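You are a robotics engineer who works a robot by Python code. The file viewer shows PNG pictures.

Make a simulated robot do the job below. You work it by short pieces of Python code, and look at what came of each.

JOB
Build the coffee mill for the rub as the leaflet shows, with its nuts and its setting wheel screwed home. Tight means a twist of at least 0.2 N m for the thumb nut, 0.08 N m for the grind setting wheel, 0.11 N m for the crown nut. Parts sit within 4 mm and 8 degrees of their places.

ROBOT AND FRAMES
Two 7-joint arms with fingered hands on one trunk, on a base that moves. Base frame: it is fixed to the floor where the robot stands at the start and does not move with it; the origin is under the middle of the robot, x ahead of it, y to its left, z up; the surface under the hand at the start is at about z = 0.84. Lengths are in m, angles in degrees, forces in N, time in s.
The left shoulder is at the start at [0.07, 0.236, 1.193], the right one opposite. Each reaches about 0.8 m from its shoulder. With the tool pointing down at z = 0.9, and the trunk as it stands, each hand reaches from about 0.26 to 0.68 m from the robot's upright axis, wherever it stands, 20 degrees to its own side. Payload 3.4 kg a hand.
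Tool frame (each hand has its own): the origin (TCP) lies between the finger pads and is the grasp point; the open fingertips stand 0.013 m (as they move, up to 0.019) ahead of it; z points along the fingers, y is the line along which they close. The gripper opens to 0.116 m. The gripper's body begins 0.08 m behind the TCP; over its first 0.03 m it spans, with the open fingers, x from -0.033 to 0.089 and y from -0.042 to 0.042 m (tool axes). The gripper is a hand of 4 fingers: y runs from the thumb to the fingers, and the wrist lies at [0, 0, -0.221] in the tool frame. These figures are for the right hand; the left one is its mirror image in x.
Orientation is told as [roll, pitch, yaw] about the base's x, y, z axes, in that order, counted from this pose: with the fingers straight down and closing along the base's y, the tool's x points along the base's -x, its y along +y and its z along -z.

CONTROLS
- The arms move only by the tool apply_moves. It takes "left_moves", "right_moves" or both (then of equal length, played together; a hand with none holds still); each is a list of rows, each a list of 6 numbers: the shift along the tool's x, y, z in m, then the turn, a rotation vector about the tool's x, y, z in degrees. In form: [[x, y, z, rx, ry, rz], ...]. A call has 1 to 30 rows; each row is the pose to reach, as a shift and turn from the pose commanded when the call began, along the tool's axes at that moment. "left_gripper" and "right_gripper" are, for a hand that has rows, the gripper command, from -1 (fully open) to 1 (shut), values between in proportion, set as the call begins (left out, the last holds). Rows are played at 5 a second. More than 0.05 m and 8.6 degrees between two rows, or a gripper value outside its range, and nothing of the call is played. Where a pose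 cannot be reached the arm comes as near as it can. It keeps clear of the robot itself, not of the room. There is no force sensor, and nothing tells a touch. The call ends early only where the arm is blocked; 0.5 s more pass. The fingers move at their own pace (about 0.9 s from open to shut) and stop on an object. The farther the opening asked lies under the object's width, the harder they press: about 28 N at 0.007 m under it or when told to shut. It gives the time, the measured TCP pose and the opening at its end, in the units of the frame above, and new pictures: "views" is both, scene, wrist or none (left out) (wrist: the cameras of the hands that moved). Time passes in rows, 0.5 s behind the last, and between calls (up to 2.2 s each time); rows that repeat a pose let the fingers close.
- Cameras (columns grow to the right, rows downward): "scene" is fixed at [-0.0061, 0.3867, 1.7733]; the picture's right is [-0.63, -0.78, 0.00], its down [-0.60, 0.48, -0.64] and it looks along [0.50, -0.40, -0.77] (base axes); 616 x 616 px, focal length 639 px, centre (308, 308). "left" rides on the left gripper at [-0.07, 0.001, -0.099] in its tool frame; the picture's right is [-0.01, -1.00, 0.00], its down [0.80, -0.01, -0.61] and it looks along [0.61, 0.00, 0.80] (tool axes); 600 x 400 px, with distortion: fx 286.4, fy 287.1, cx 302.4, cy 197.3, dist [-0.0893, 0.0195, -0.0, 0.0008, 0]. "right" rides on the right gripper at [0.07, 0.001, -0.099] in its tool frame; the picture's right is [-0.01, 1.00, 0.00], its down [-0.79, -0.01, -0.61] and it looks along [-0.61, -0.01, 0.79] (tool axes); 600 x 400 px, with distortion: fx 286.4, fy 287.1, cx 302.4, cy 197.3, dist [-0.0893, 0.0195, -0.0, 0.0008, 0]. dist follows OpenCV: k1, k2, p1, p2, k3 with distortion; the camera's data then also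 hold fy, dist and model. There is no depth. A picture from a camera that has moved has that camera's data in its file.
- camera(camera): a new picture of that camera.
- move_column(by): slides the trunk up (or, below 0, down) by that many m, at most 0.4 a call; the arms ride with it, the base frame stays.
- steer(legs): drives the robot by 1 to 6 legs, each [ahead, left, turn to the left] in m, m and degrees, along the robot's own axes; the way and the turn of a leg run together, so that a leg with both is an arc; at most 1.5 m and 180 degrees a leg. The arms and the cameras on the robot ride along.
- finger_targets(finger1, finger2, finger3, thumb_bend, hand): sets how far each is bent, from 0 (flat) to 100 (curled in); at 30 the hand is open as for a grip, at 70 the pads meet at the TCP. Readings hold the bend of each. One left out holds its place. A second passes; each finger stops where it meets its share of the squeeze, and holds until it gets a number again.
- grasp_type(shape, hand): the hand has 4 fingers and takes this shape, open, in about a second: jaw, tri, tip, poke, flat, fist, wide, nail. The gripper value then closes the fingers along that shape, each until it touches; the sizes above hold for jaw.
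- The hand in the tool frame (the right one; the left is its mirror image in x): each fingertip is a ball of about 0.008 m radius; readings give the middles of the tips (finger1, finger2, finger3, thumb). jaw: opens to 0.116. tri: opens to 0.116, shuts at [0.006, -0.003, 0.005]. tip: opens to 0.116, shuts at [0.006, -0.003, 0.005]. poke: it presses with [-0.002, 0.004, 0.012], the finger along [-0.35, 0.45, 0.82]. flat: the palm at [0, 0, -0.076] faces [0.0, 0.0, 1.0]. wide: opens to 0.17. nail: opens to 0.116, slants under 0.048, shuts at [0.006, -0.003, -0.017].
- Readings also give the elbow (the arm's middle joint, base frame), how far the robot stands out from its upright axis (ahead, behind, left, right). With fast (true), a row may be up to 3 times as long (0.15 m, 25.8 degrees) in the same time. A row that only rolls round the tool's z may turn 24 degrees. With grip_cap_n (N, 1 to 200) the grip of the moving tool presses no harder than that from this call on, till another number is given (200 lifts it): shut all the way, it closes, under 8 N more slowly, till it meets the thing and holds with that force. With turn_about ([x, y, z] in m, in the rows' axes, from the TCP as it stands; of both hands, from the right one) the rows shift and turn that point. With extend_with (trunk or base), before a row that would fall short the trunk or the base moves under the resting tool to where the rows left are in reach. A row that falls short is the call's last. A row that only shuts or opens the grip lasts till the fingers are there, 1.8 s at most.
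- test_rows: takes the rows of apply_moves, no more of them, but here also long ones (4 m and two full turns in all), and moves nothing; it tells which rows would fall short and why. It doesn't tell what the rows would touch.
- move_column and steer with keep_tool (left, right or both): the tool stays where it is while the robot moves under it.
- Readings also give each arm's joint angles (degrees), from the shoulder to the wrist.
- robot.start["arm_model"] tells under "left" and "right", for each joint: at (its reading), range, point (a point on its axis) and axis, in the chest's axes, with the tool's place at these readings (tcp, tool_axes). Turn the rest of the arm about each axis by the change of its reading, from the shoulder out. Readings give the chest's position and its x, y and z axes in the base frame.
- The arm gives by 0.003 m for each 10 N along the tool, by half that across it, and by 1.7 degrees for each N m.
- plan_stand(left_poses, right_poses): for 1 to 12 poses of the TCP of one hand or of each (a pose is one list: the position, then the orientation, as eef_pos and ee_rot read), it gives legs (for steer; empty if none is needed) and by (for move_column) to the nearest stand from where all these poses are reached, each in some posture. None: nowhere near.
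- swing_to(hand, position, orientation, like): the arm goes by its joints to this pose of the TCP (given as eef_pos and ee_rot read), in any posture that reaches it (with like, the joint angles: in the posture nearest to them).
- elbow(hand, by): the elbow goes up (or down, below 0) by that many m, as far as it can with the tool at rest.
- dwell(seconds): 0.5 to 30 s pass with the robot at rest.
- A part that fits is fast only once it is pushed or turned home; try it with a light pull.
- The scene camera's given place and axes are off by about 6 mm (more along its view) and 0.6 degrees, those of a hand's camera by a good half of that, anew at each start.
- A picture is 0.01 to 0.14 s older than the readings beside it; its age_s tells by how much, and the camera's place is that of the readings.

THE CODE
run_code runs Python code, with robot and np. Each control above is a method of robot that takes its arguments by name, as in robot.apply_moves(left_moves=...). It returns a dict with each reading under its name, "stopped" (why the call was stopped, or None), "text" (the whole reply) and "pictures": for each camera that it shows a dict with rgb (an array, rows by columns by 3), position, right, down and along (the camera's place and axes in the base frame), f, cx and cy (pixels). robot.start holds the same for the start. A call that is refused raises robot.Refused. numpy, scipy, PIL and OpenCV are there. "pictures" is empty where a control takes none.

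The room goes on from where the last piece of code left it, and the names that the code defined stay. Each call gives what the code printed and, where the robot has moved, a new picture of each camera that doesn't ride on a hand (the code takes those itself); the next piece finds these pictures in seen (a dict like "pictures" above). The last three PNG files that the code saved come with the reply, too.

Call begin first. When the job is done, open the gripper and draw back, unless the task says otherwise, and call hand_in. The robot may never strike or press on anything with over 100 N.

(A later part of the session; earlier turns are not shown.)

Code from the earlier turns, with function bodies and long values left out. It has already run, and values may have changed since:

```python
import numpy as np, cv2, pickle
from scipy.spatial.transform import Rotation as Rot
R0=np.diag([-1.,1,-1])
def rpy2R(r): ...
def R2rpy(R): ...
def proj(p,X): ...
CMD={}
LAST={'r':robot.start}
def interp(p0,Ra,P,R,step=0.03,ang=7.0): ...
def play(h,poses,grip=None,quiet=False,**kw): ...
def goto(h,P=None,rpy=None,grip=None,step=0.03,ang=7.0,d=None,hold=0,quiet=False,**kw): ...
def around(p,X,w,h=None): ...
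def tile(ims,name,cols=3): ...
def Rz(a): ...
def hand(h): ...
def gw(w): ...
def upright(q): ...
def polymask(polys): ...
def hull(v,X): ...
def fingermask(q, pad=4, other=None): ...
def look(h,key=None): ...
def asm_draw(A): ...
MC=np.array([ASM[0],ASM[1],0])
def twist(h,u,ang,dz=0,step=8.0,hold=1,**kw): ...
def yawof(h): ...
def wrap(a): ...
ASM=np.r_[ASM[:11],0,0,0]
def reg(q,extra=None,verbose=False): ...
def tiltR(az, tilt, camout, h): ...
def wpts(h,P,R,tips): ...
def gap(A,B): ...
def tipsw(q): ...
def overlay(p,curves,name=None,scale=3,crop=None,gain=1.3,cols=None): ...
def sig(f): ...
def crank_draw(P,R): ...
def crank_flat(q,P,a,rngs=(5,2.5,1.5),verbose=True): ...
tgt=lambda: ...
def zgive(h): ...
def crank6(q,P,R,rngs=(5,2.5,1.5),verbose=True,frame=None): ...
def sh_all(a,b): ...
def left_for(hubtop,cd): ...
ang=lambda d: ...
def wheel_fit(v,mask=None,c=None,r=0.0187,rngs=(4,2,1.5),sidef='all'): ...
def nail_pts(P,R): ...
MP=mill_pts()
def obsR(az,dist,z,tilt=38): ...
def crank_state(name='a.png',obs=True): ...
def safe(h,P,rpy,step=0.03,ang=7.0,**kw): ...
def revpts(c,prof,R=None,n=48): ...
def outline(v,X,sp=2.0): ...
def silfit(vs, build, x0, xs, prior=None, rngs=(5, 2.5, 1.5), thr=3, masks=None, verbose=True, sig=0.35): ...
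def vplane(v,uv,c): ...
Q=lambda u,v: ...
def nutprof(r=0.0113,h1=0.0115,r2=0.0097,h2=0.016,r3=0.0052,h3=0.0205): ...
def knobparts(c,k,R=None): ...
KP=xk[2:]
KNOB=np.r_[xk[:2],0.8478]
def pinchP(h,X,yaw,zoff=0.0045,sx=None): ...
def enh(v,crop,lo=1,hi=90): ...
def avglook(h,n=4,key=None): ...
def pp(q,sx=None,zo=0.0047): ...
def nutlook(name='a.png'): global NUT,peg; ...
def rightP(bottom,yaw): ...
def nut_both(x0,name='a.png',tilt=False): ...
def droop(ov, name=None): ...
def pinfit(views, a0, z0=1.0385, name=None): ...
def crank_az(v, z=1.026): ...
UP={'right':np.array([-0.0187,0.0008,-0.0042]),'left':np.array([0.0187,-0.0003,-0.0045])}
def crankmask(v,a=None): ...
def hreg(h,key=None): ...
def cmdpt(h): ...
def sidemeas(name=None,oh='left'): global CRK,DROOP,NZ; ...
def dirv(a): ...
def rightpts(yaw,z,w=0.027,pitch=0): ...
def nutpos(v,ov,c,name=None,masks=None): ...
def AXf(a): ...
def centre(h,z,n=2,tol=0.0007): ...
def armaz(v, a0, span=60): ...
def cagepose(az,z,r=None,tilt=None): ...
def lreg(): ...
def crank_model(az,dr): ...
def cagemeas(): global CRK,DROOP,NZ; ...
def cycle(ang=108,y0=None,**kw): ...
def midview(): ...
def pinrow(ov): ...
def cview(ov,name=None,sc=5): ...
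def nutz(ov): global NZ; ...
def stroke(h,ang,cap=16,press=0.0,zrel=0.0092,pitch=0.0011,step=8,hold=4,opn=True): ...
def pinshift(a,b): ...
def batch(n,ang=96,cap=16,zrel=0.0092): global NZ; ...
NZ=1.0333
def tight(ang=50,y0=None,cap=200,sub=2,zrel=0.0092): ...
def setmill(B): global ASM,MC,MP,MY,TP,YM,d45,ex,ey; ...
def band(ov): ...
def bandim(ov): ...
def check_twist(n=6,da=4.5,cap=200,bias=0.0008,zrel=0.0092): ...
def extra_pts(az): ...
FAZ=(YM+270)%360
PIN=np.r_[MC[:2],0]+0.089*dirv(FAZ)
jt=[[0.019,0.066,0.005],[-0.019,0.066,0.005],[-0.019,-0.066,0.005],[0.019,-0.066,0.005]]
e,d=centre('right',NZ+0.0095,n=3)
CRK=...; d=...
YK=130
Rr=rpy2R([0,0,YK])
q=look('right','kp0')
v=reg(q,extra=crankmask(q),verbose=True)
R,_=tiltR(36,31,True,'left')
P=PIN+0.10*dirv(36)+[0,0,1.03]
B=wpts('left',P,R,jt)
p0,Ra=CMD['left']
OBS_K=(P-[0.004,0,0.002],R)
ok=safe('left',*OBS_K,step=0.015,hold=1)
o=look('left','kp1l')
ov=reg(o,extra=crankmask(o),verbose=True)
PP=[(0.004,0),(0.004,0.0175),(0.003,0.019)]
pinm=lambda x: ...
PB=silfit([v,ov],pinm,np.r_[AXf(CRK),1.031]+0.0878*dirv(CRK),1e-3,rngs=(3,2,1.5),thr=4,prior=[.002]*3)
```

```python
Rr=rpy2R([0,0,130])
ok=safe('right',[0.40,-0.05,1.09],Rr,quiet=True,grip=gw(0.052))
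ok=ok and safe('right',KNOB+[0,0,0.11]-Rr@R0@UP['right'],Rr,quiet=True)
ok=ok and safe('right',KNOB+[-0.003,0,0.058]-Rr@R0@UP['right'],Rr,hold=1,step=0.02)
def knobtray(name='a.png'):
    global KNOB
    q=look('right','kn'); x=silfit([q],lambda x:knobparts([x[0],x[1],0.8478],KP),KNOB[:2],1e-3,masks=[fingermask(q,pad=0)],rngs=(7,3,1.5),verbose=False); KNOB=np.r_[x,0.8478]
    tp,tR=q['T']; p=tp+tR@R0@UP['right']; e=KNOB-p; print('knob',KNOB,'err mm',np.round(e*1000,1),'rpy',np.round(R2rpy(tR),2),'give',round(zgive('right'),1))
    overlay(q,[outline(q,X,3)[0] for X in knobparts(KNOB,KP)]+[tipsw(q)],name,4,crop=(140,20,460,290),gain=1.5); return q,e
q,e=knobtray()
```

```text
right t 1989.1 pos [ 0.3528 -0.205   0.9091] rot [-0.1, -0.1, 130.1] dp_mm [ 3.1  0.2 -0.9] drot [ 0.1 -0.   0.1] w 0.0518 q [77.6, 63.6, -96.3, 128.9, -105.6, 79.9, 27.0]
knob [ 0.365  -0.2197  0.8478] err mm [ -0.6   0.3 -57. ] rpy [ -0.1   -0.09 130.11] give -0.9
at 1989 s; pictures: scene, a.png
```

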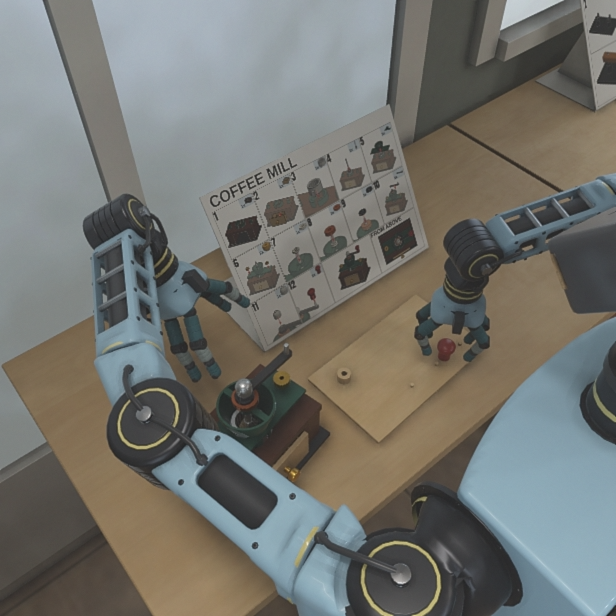

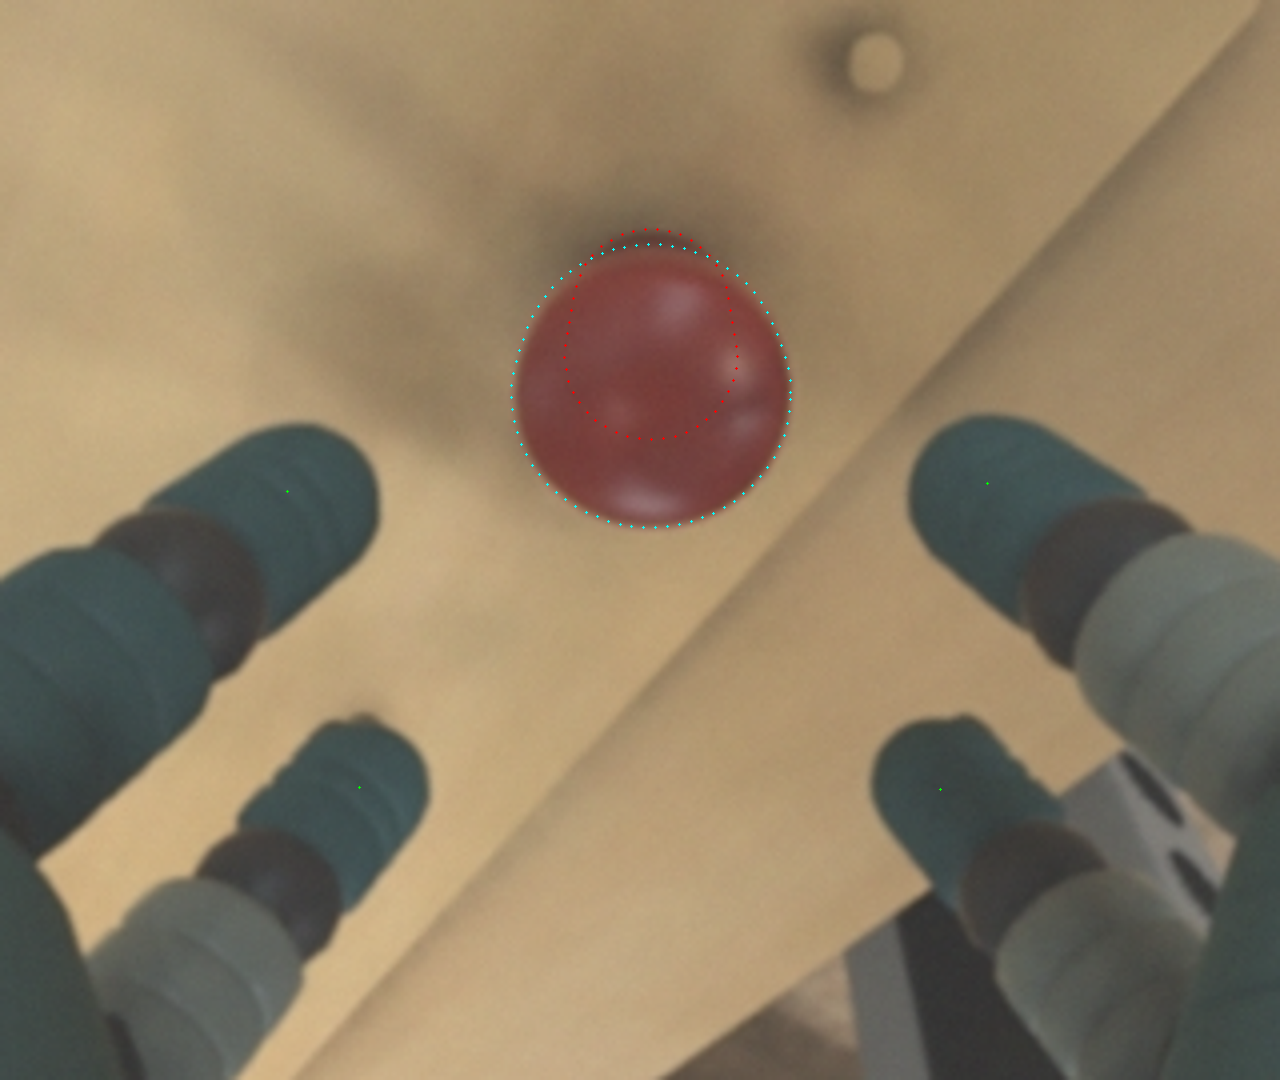

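```python
goto('right',d=[e[0],e[1],e[2]+0.0135],step=0.01,hold=1,quiet=True)
q,e=knobtray()
for i in range(2):
    if np.abs(e[:2]).max()<0.0005 and abs(e[2]+0.0122)<0.0008: break
    goto('right',d=0.75*np.r_[e[:2],e[2]+0.0122],hold=1,quiet=True); q,e=knobtray()
```

```text
knob [ 0.3643 -0.2192  0.8478] err mm [ -1.1  -0.3 -14.9] rpy [ -0.2   -0.11 130.08] give 0.0
knob [ 0.3647 -0.2198  0.8478] err mm [  0.1  -0.4 -13.3] rpy [ -0.16  -0.13 130.11] give 0.0
knob [ 0.3634 -0.2195  0.8478] err mm [  0.    0.5 -12. ] rpy [ -0.2   -0.09 130.09] give 0.3
at 1992 s; pictures: scene, a.png
```

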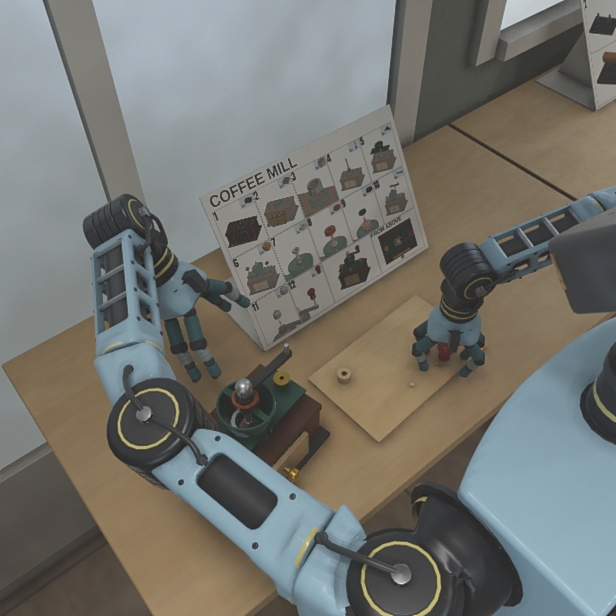

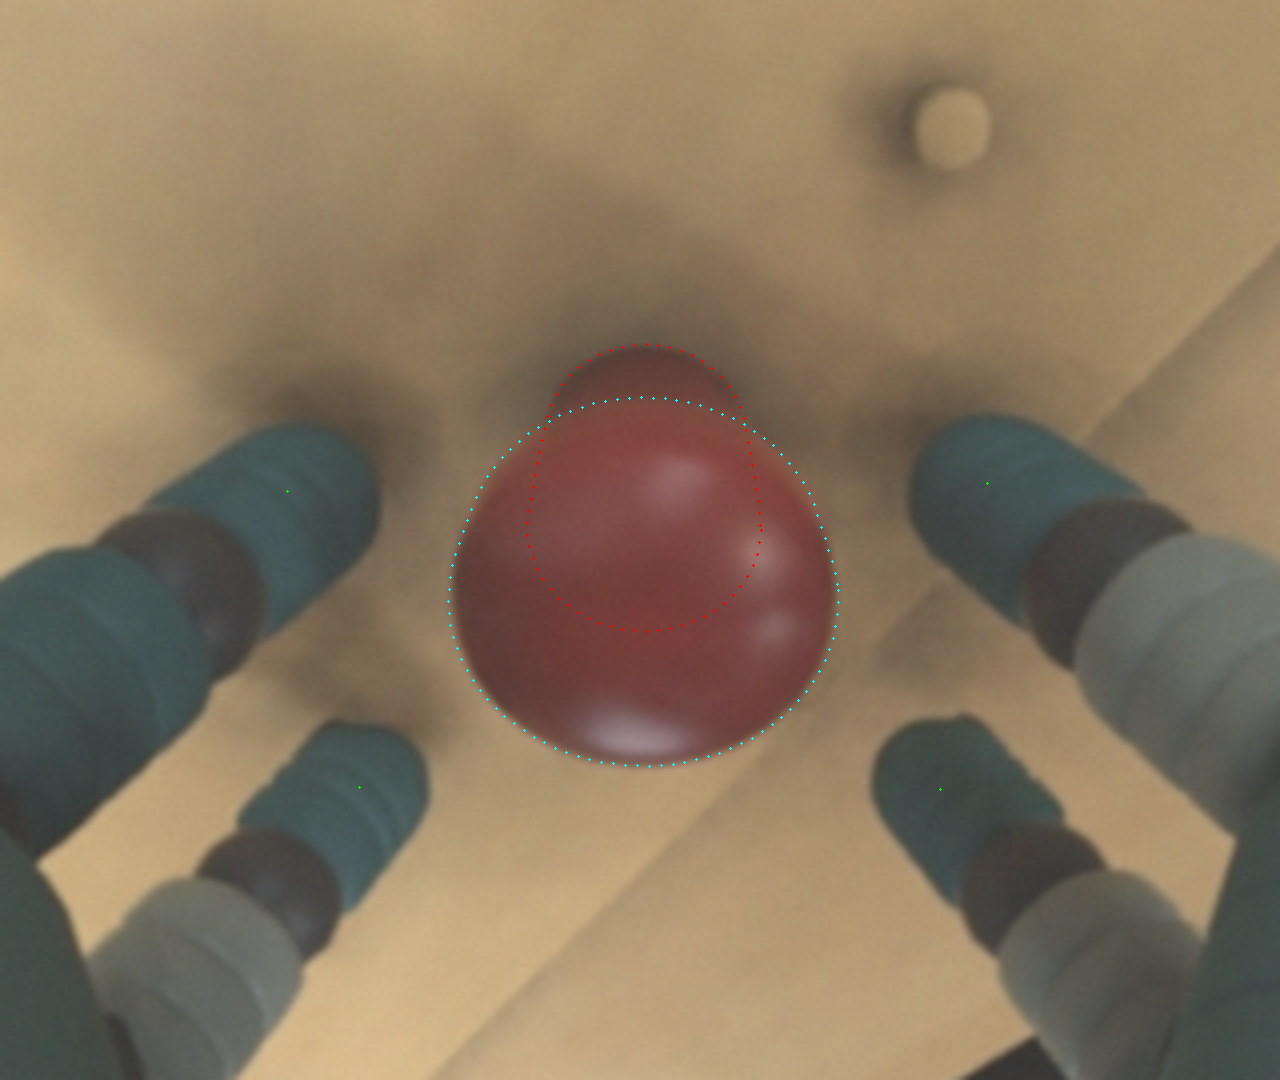

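```python
goto('right',grip=gw(0.027),hold=3,quiet=True)
goto('right',grip=1,hold=7,grip_cap_n=14,quiet=True); hand('right'); qa=look('right','kn1')
goto('right',d=[0,0,0.012],step=0.003,hold=2,quiet=True); hand('right'); qb=look('right','kn2')
def tiltR2(x): return Rot.from_rotvec([x[3],x[4],0]).as_matrix()
ims=[]
for w in (qa,qb):
    u=upright(w); x=silfit([u],lambda x:knobparts(x[:3],KP,tiltR2(x)),[-0.0187,0.0008,-0.0162,0,0],[1e-3]*3+[1e-2]*2,prior=[.003,.003,.002,.08,.08],masks=[fingermask(w,pad=-6)&~polymask([hull(u,knobparts([-0.0187,0.0008,-0.0162],KP*1.08)[1])[:,0].astype(int)])],rngs=(6,3,1.5)); print(np.degrees(x[3:]))
    ims.append(overlay(u,[outline(u,X,3)[0] for X in knobparts(x[:3],KP,tiltR2(x))],None,4,crop=(190,70,410,280),gain=1.5))
tile(ims,'a.png',2); UK=x.copy()
```

```text
right w 0.0106 bend [64.0, 71.0, 71.0, 64.0] tips mm [[19.5, 16.5, 4.4], [-19.5, 5.1, 5.0], [-19.2, -5.1, 5.3], [19.1, -14.6, 3.4]]
  right w 0.0106 bend [64.0, 71.0, 71.0, 64.0] tips mm [[19.5, 16.5, 4.4], [-19.5, 5.1, 5.0], [-19.2, -5.1, 5.3], [19.1, -14.6, 3.4]]
  sil [-0.0185  0.0012 -0.0145 -0.0372 -0.0085] n 99 med 0.31
[-2.1303 -0.4878]
  sil [-0.0185  0.0012 -0.0149 -0.0321 -0.0034] n 116 med 0.29
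[-1.8412 -0.1952]
at 1997 s; pictures: scene, a.png
```

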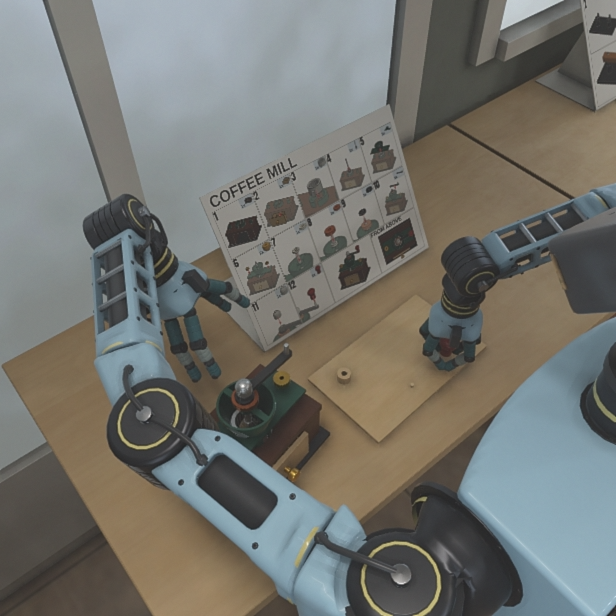

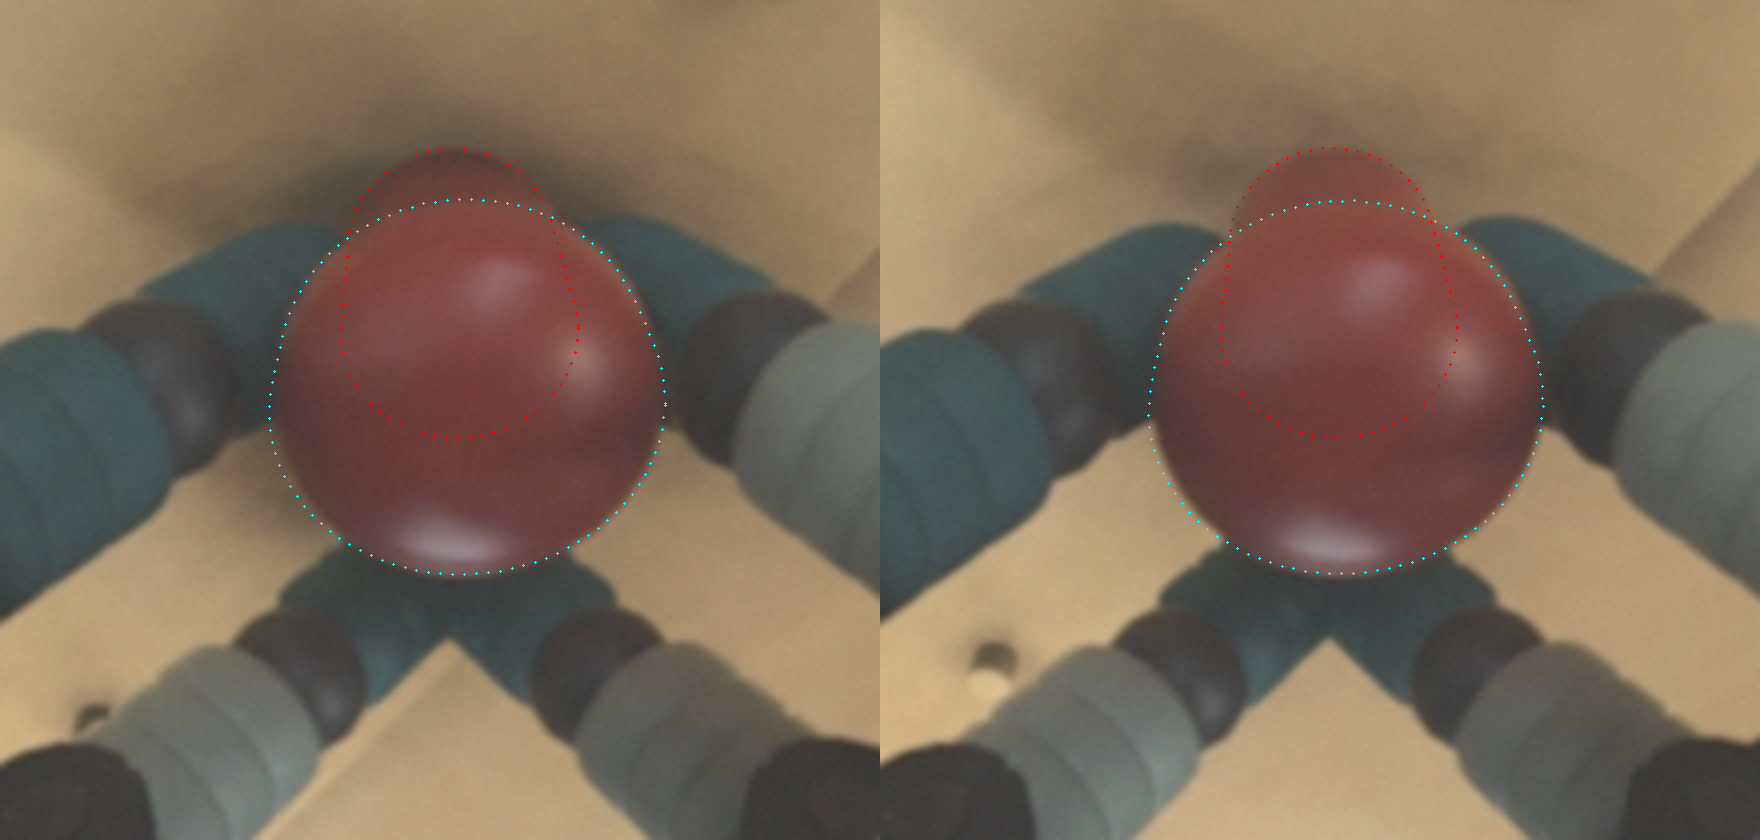

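```python
YK=160; Rr=rpy2R([0,0,YK])
def knobP(bottom,R): return np.array(bottom)-R@R0@UK[:3]
ok=safe('right',CMD['right'][0]+[0,0,0.08],CMD['right'][1],step=0.015,quiet=True)
ok=ok and safe('right',[0.41,-0.08,1.09],Rr,step=0.02,quiet=True)
ok=ok and safe('right',knobP([PB[0]-0.0035,PB[1],1.075],Rr),Rr,step=0.018,quiet=True)
ok=ok and safe('right',knobP([PB[0]-0.0035,PB[1],1.062],Rr),Rr,step=0.007,hold=2)
def knob_both(x0,name='a.png',pin=True,tiltp=0.05):
    global PB
    q=look('right','knr'); o=look('left','knl')
    KM=polymask([hull(q,X)[:,0].astype(int) for X in knobparts(x0[:3],KP*1.15)])
    v=reg(q,extra=KM|crankmask(q)); ov=reg(o,extra=crankmask(o)); tp,tR=v['T']; tw=tipsw(v)
    m=np.zeros((400,600),np.uint8)
    for t in tw[[0,3]]:
        if np.linalg.norm(t-ov['position'])<np.linalg.norm(x0[:3]+[0,0,0.011]-ov['position'])+0.002:
            c=proj(ov,t); out=np.r_[(t-x0[:3])[:2],0]; out/=np.linalg.norm(out); c2=proj(ov,t+0.026*out+[0,0,0.037])
            cv2.line(m,tuple(int(a) for a in c),tuple(int(a) for a in c2),1,int(2*0.0108*286/np.linalg.norm(t-ov['position'])))
    x=silfit([v,ov],lambda x:knobparts(x[:3],KP,tiltR2(x)),x0,[1e-3]*3+[1e-2]*2,prior=[.003]*3+[tiltp]*2,masks=[None,m>0],rngs=(5,2.5,1.5),thr=3,verbose=False)
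    U=(tR@R0).T@(x[:3]-tp)
    print(' knob bottom',x[:3],'tilt',np.round(np.degrees(x[3:]),1),'U',U,'give',round(zgive('right'),1),'to pin mm',np.round((PB+[0,0,0.019]-x[:3])*1000,1))
    cv=lambda w:[outline(w,X,3)[0] for X in knobparts(x[:3],KP,tiltR2(x))]+[outline(w,pinm(PB)[0],3)[0],outline(w,crank_model(ang(PB-MC),1.0)[1],4)[0]]
    tile([overlay(v,cv(v),None,5,crop=(215,30,395,225),gain=1.5),overlay(ov,cv(ov),None,8,crop=around(ov,PB+[0,0,0.03],56,60),gain=1.5).rotate(180)],name,2)
    return x,U,v,ov
tp,tR=look('right')['T']; x0=np.r_[tp+tR@R0@UK[:3],(tR@R0@[UK[3],UK[4],0])[:2]]
x,U,v,ov=knob_both(x0); hand('right')
```

```text
right t 2005.2 pos [0.4237 0.0756 1.0773] rot [-0.1, 0.0, 160.3] dp_mm [2.2 0.3 0.4] drot [ 0.1 -0.   0.3] w 0.0102 q [97.3, 1.9, -84.6, 80.7, -83.9, 96.5, 9.3]
 knob bottom [0.443  0.0695 1.0634] tilt [-0.3  0.6] U [-0.019   0.0009 -0.014 ] give 0.4 to pin mm [ -1.1  -1.7 -14.1]
  right w 0.0102 bend [65.0, 71.0, 71.0, 64.0] tips mm [[19.7, 15.6, 3.3], [-19.5, 5.1, 5.0], [-19.2, -5.1, 5.3], [19.2, -15.0, 3.7]]
at 2005 s; pictures: scene, a.png
```

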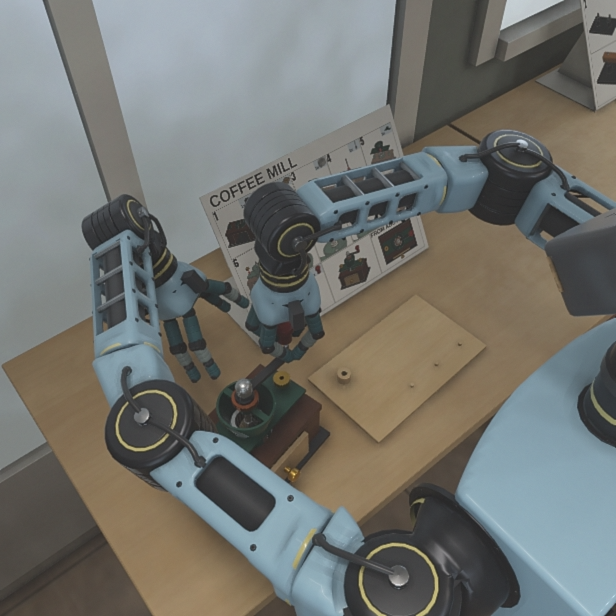

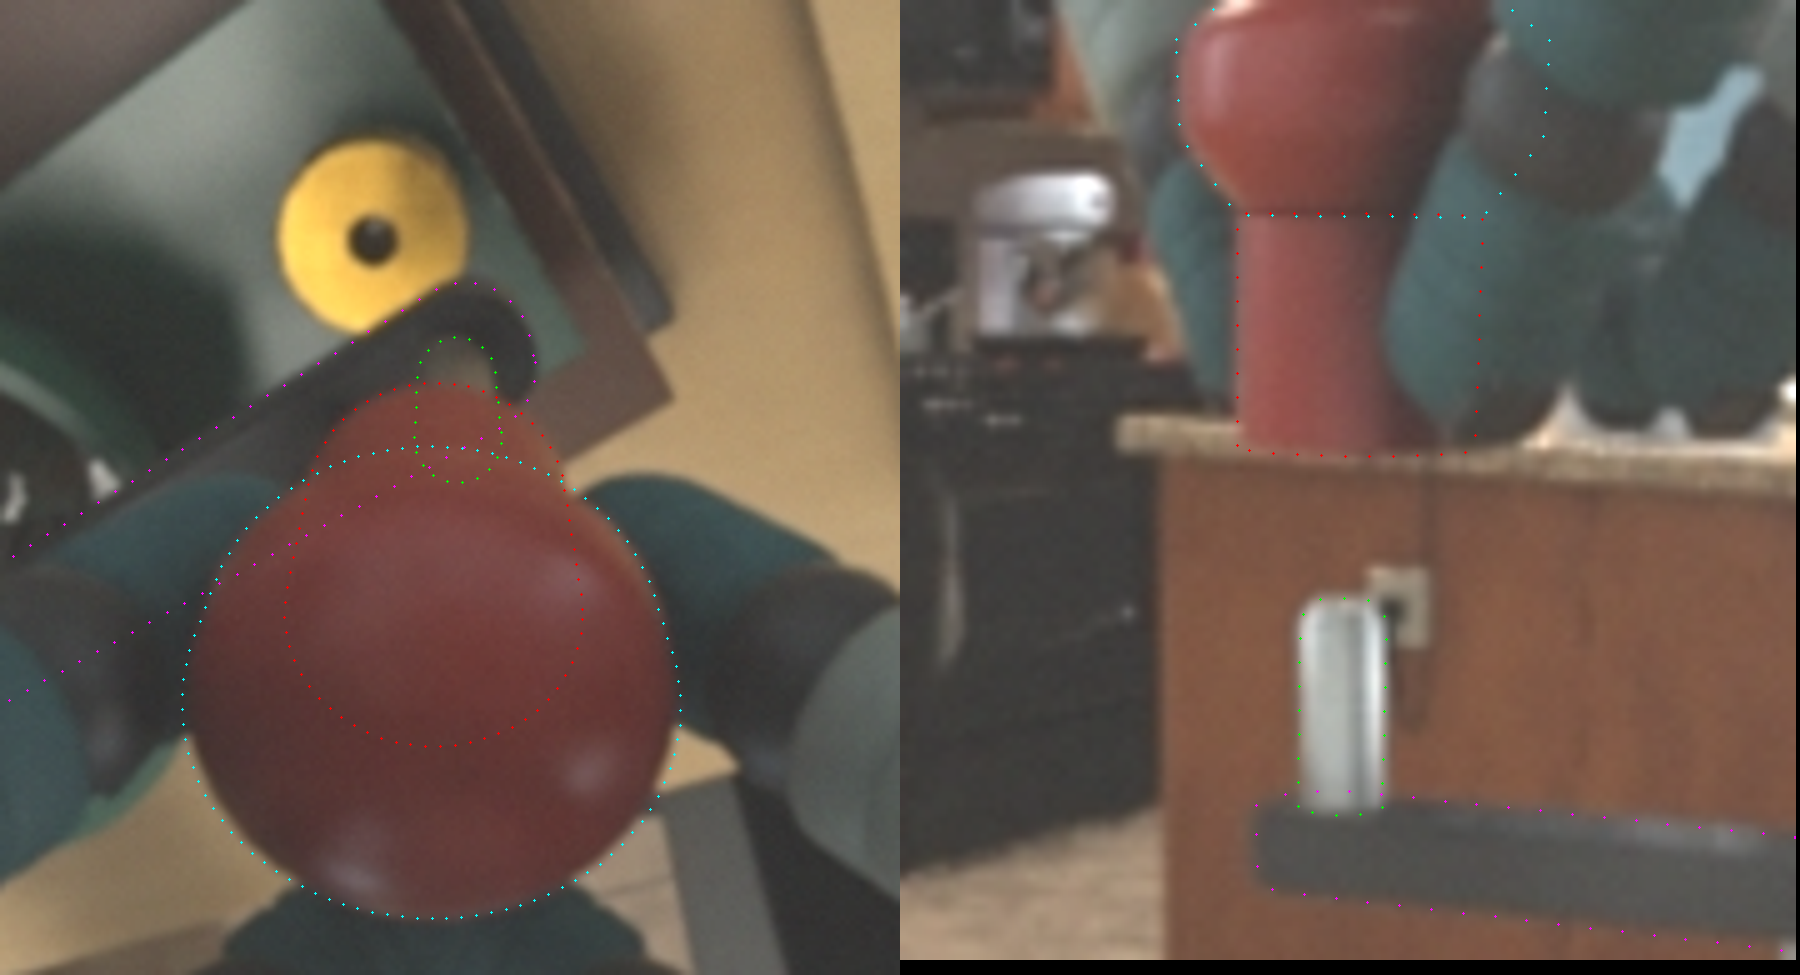

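```python
def kstep(zgap,g=0.85,name='a.png',step=0.003):
    global x,U,v,ov
    e=PB+[0,0,0.019+zgap]-x[:3]; goto('right',d=e*[g,g,1],step=step,hold=2,quiet=True)
    x,U,v,ov=knob_both(np.r_[x[:3]+e*[g,g,1],x[3:]],name)
kstep(0.004); kstep(0.0012,0.7)
```

```text
knob bottom [0.4423 0.068  1.0533] tilt [-0.7  0.5] U [-0.0189  0.0011 -0.0144] give 1.2 to pin mm [-0.3 -0.2 -4. ]
 knob bottom [0.4423 0.0674 1.0506] tilt [-0.7  0.4] U [-0.019   0.0011 -0.0142] give 1.3 to pin mm [-0.4  0.4 -1.3]
at 2007 s; pictures: scene, a.png
```

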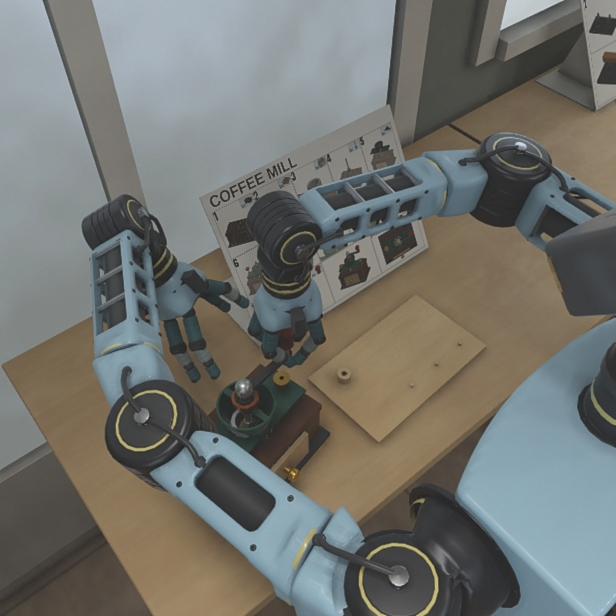

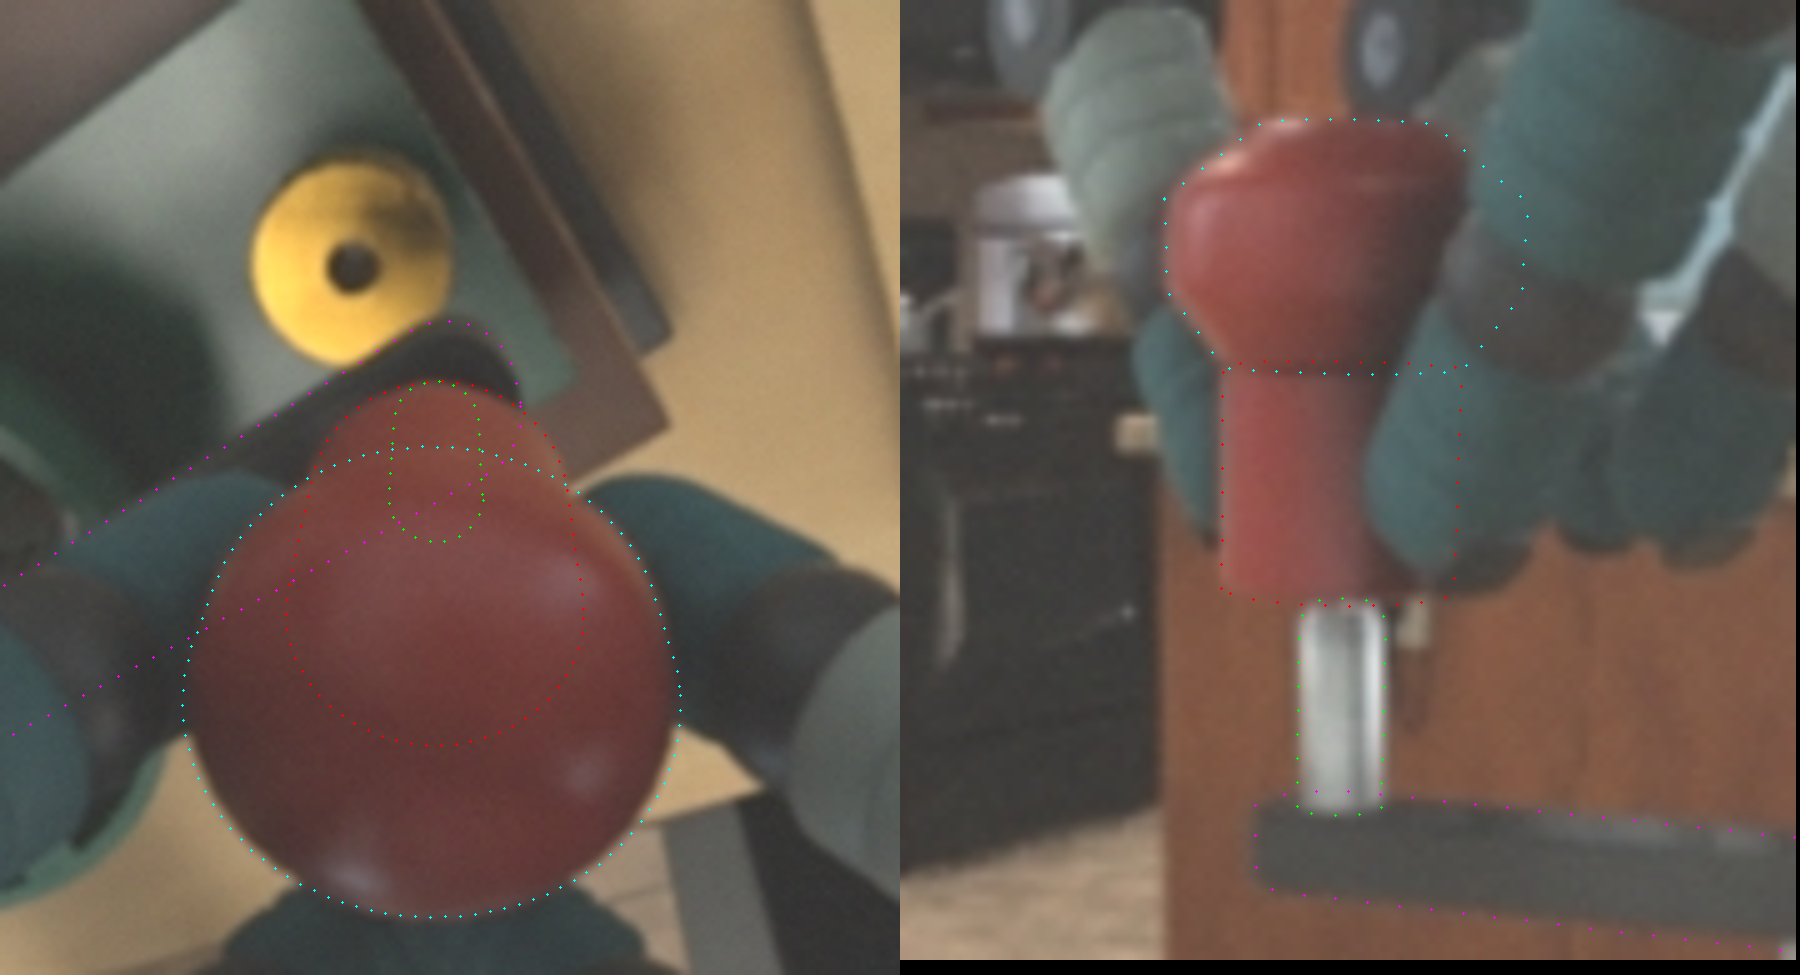

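```python
kstep(-0.003,0.5,step=0.0012)
```

```text
knob bottom [0.4419 0.0677 1.0462] tilt [-0.5  0.6] U [-0.019   0.001  -0.0141] give 1.1 to pin mm [0.1 0.1 3.1]
at 2009 s; pictures: scene, a.png
```

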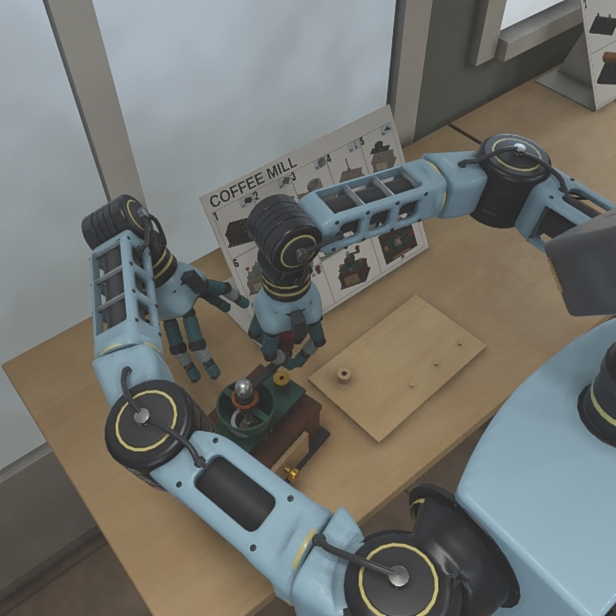

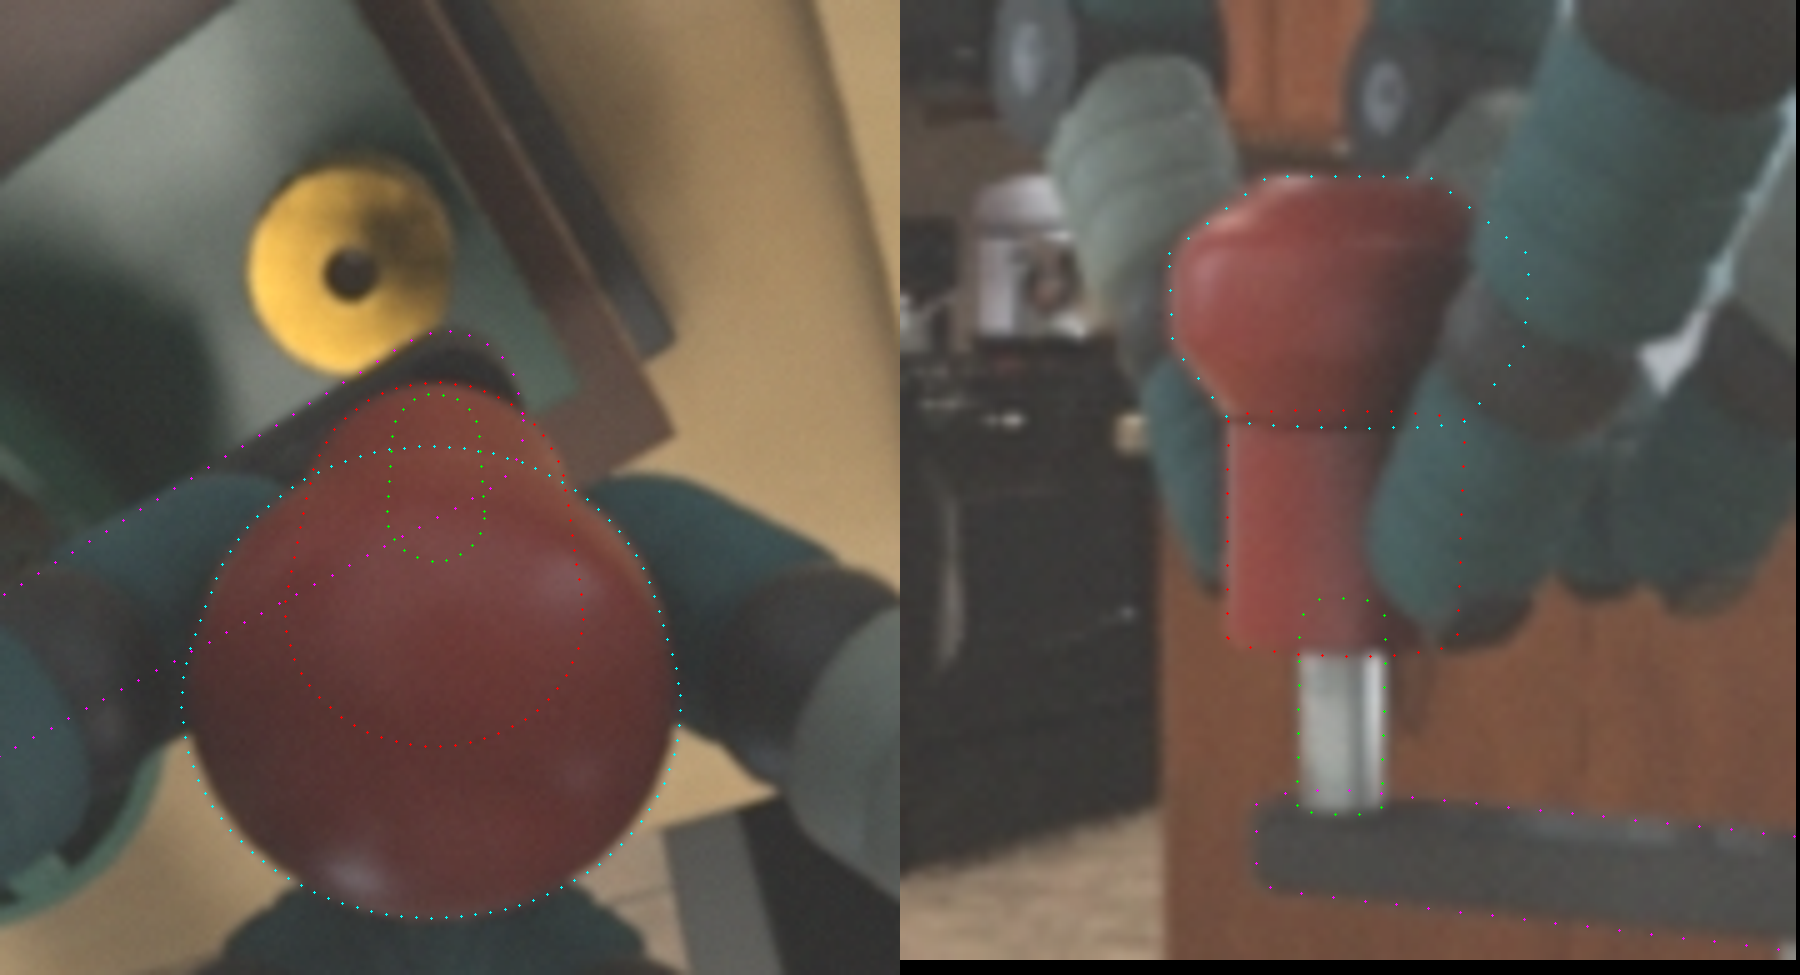

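```python
kstep(-0.009,0.5,'a.png',step=0.0015)
if zgive('right')<2.6 and abs(U[2]+0.0141)<0.0012: kstep(-0.0145,0.5,'b.png',step=0.0015)
```

```text
knob bottom [0.4427 0.0676 1.0401] tilt [-0.2 -0.5] U [-0.0194  0.0007 -0.0143] give -0.2 to pin mm [-0.8  0.2  9.2]
 knob bottom [0.4414 0.0678 1.0347] tilt [-0.4  0.6] U [-0.0189  0.0011 -0.0142] give -0.2 to pin mm [ 0.6  0.  14.6]
at 2011 s; pictures: scene, a.png, b.png
```

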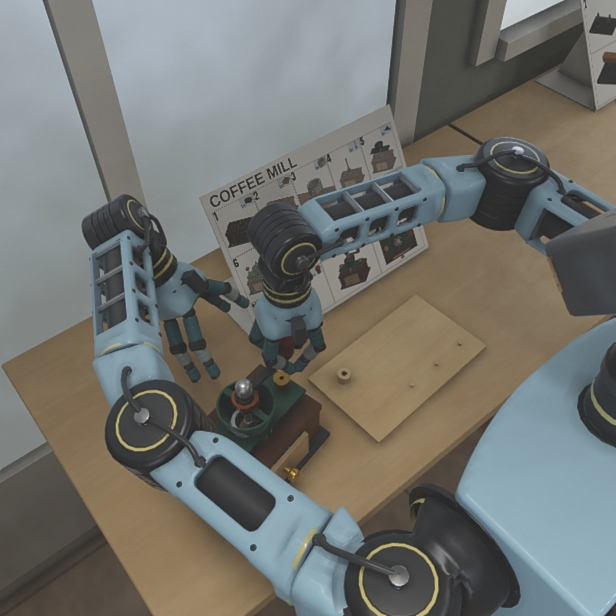

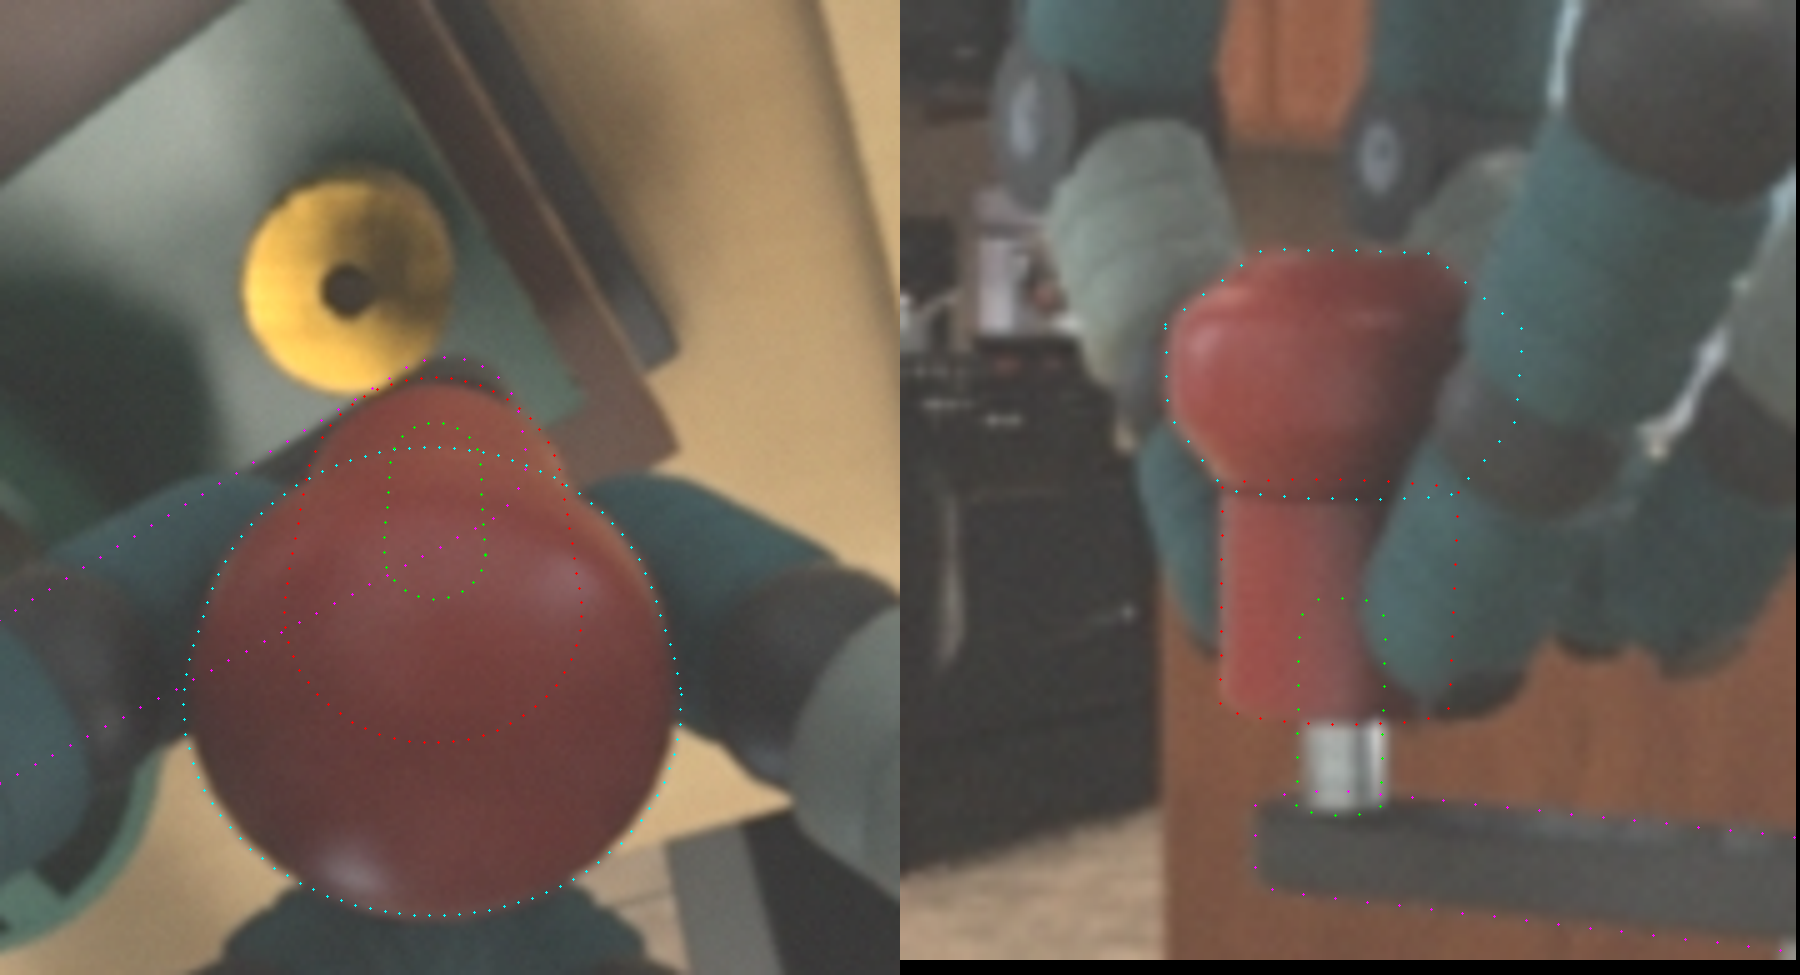

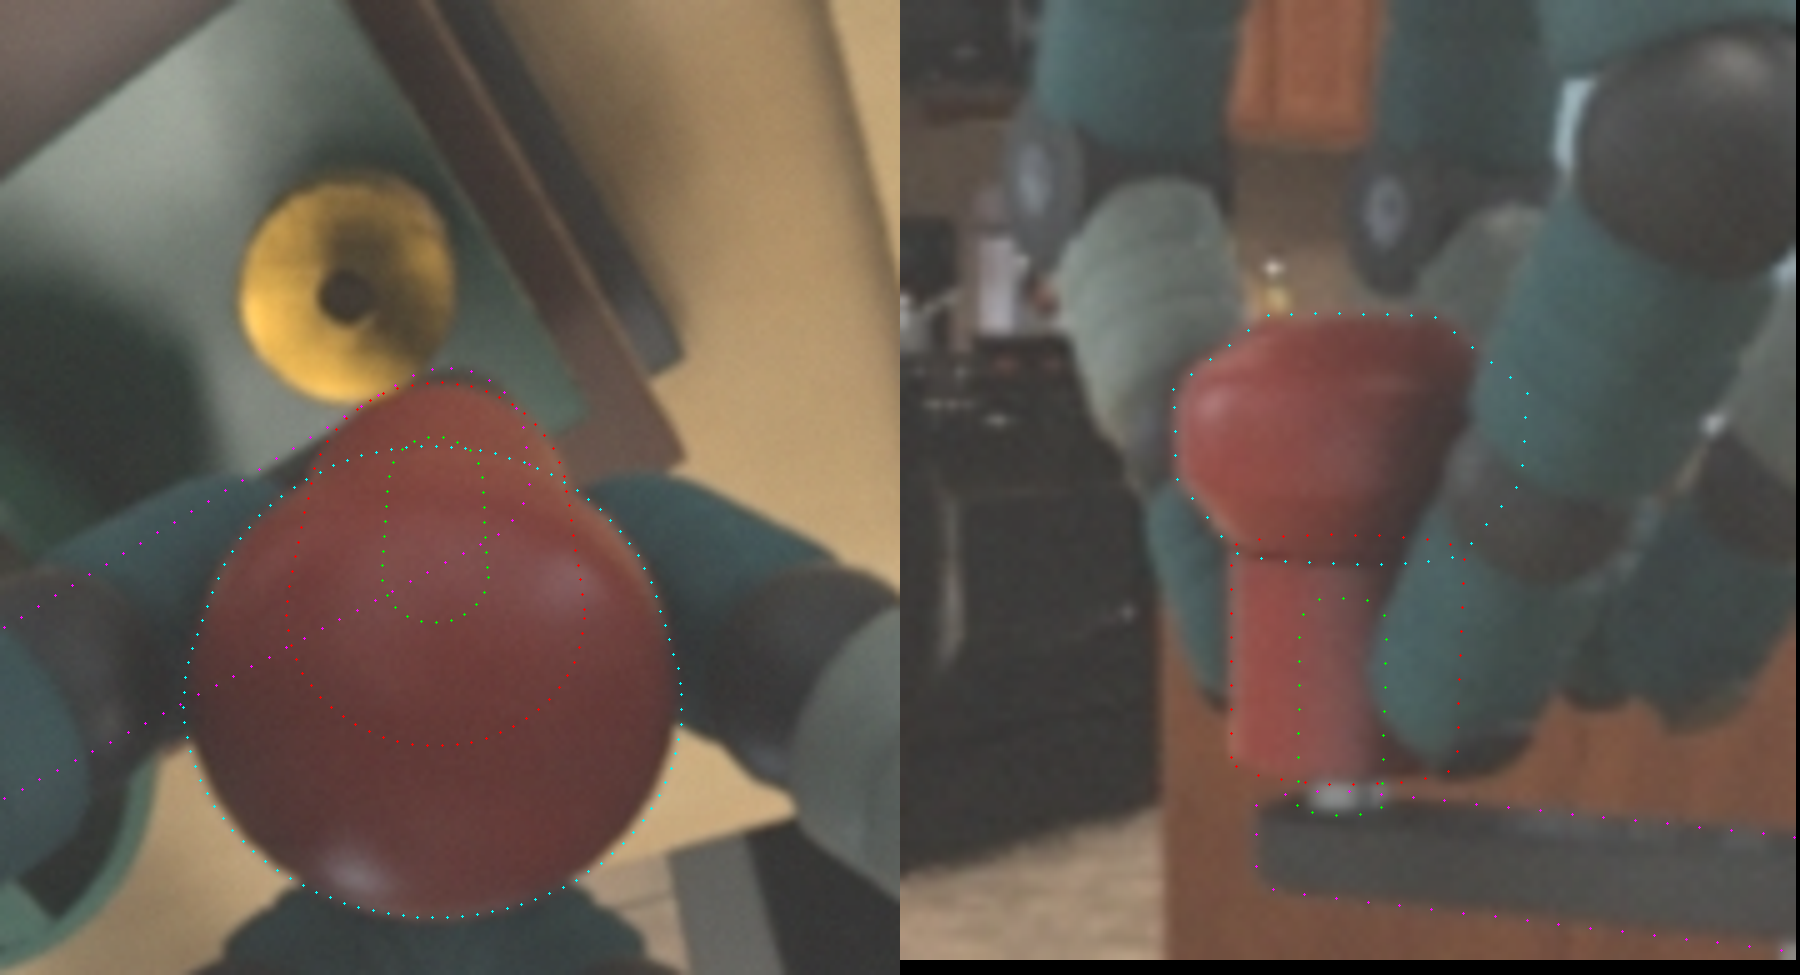

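```python
kstep(-0.0183,0.3,'a.png',step=0.0012)
goto('right',d=[0,0,-0.0022],step=0.001,hold=3,quiet=True); x,U,v,ov=knob_both(np.r_[x[:3]-[0,0,0.001],x[3:]],'b.png')
```

```text
knob bottom [0.4417 0.0674 1.0323] tilt [-0.2  1.8] U [-0.0186  0.0011 -0.0143] give 1.9 to pin mm [ 0.3  0.4 17. ]
 knob bottom [0.4422 0.0681 1.0303] tilt [0.4 1. ] U [-0.0189  0.0012 -0.0138] give 1.1 to pin mm [-0.2 -0.3 19. ]
at 2014 s; pictures: scene, a.png, b.png
```

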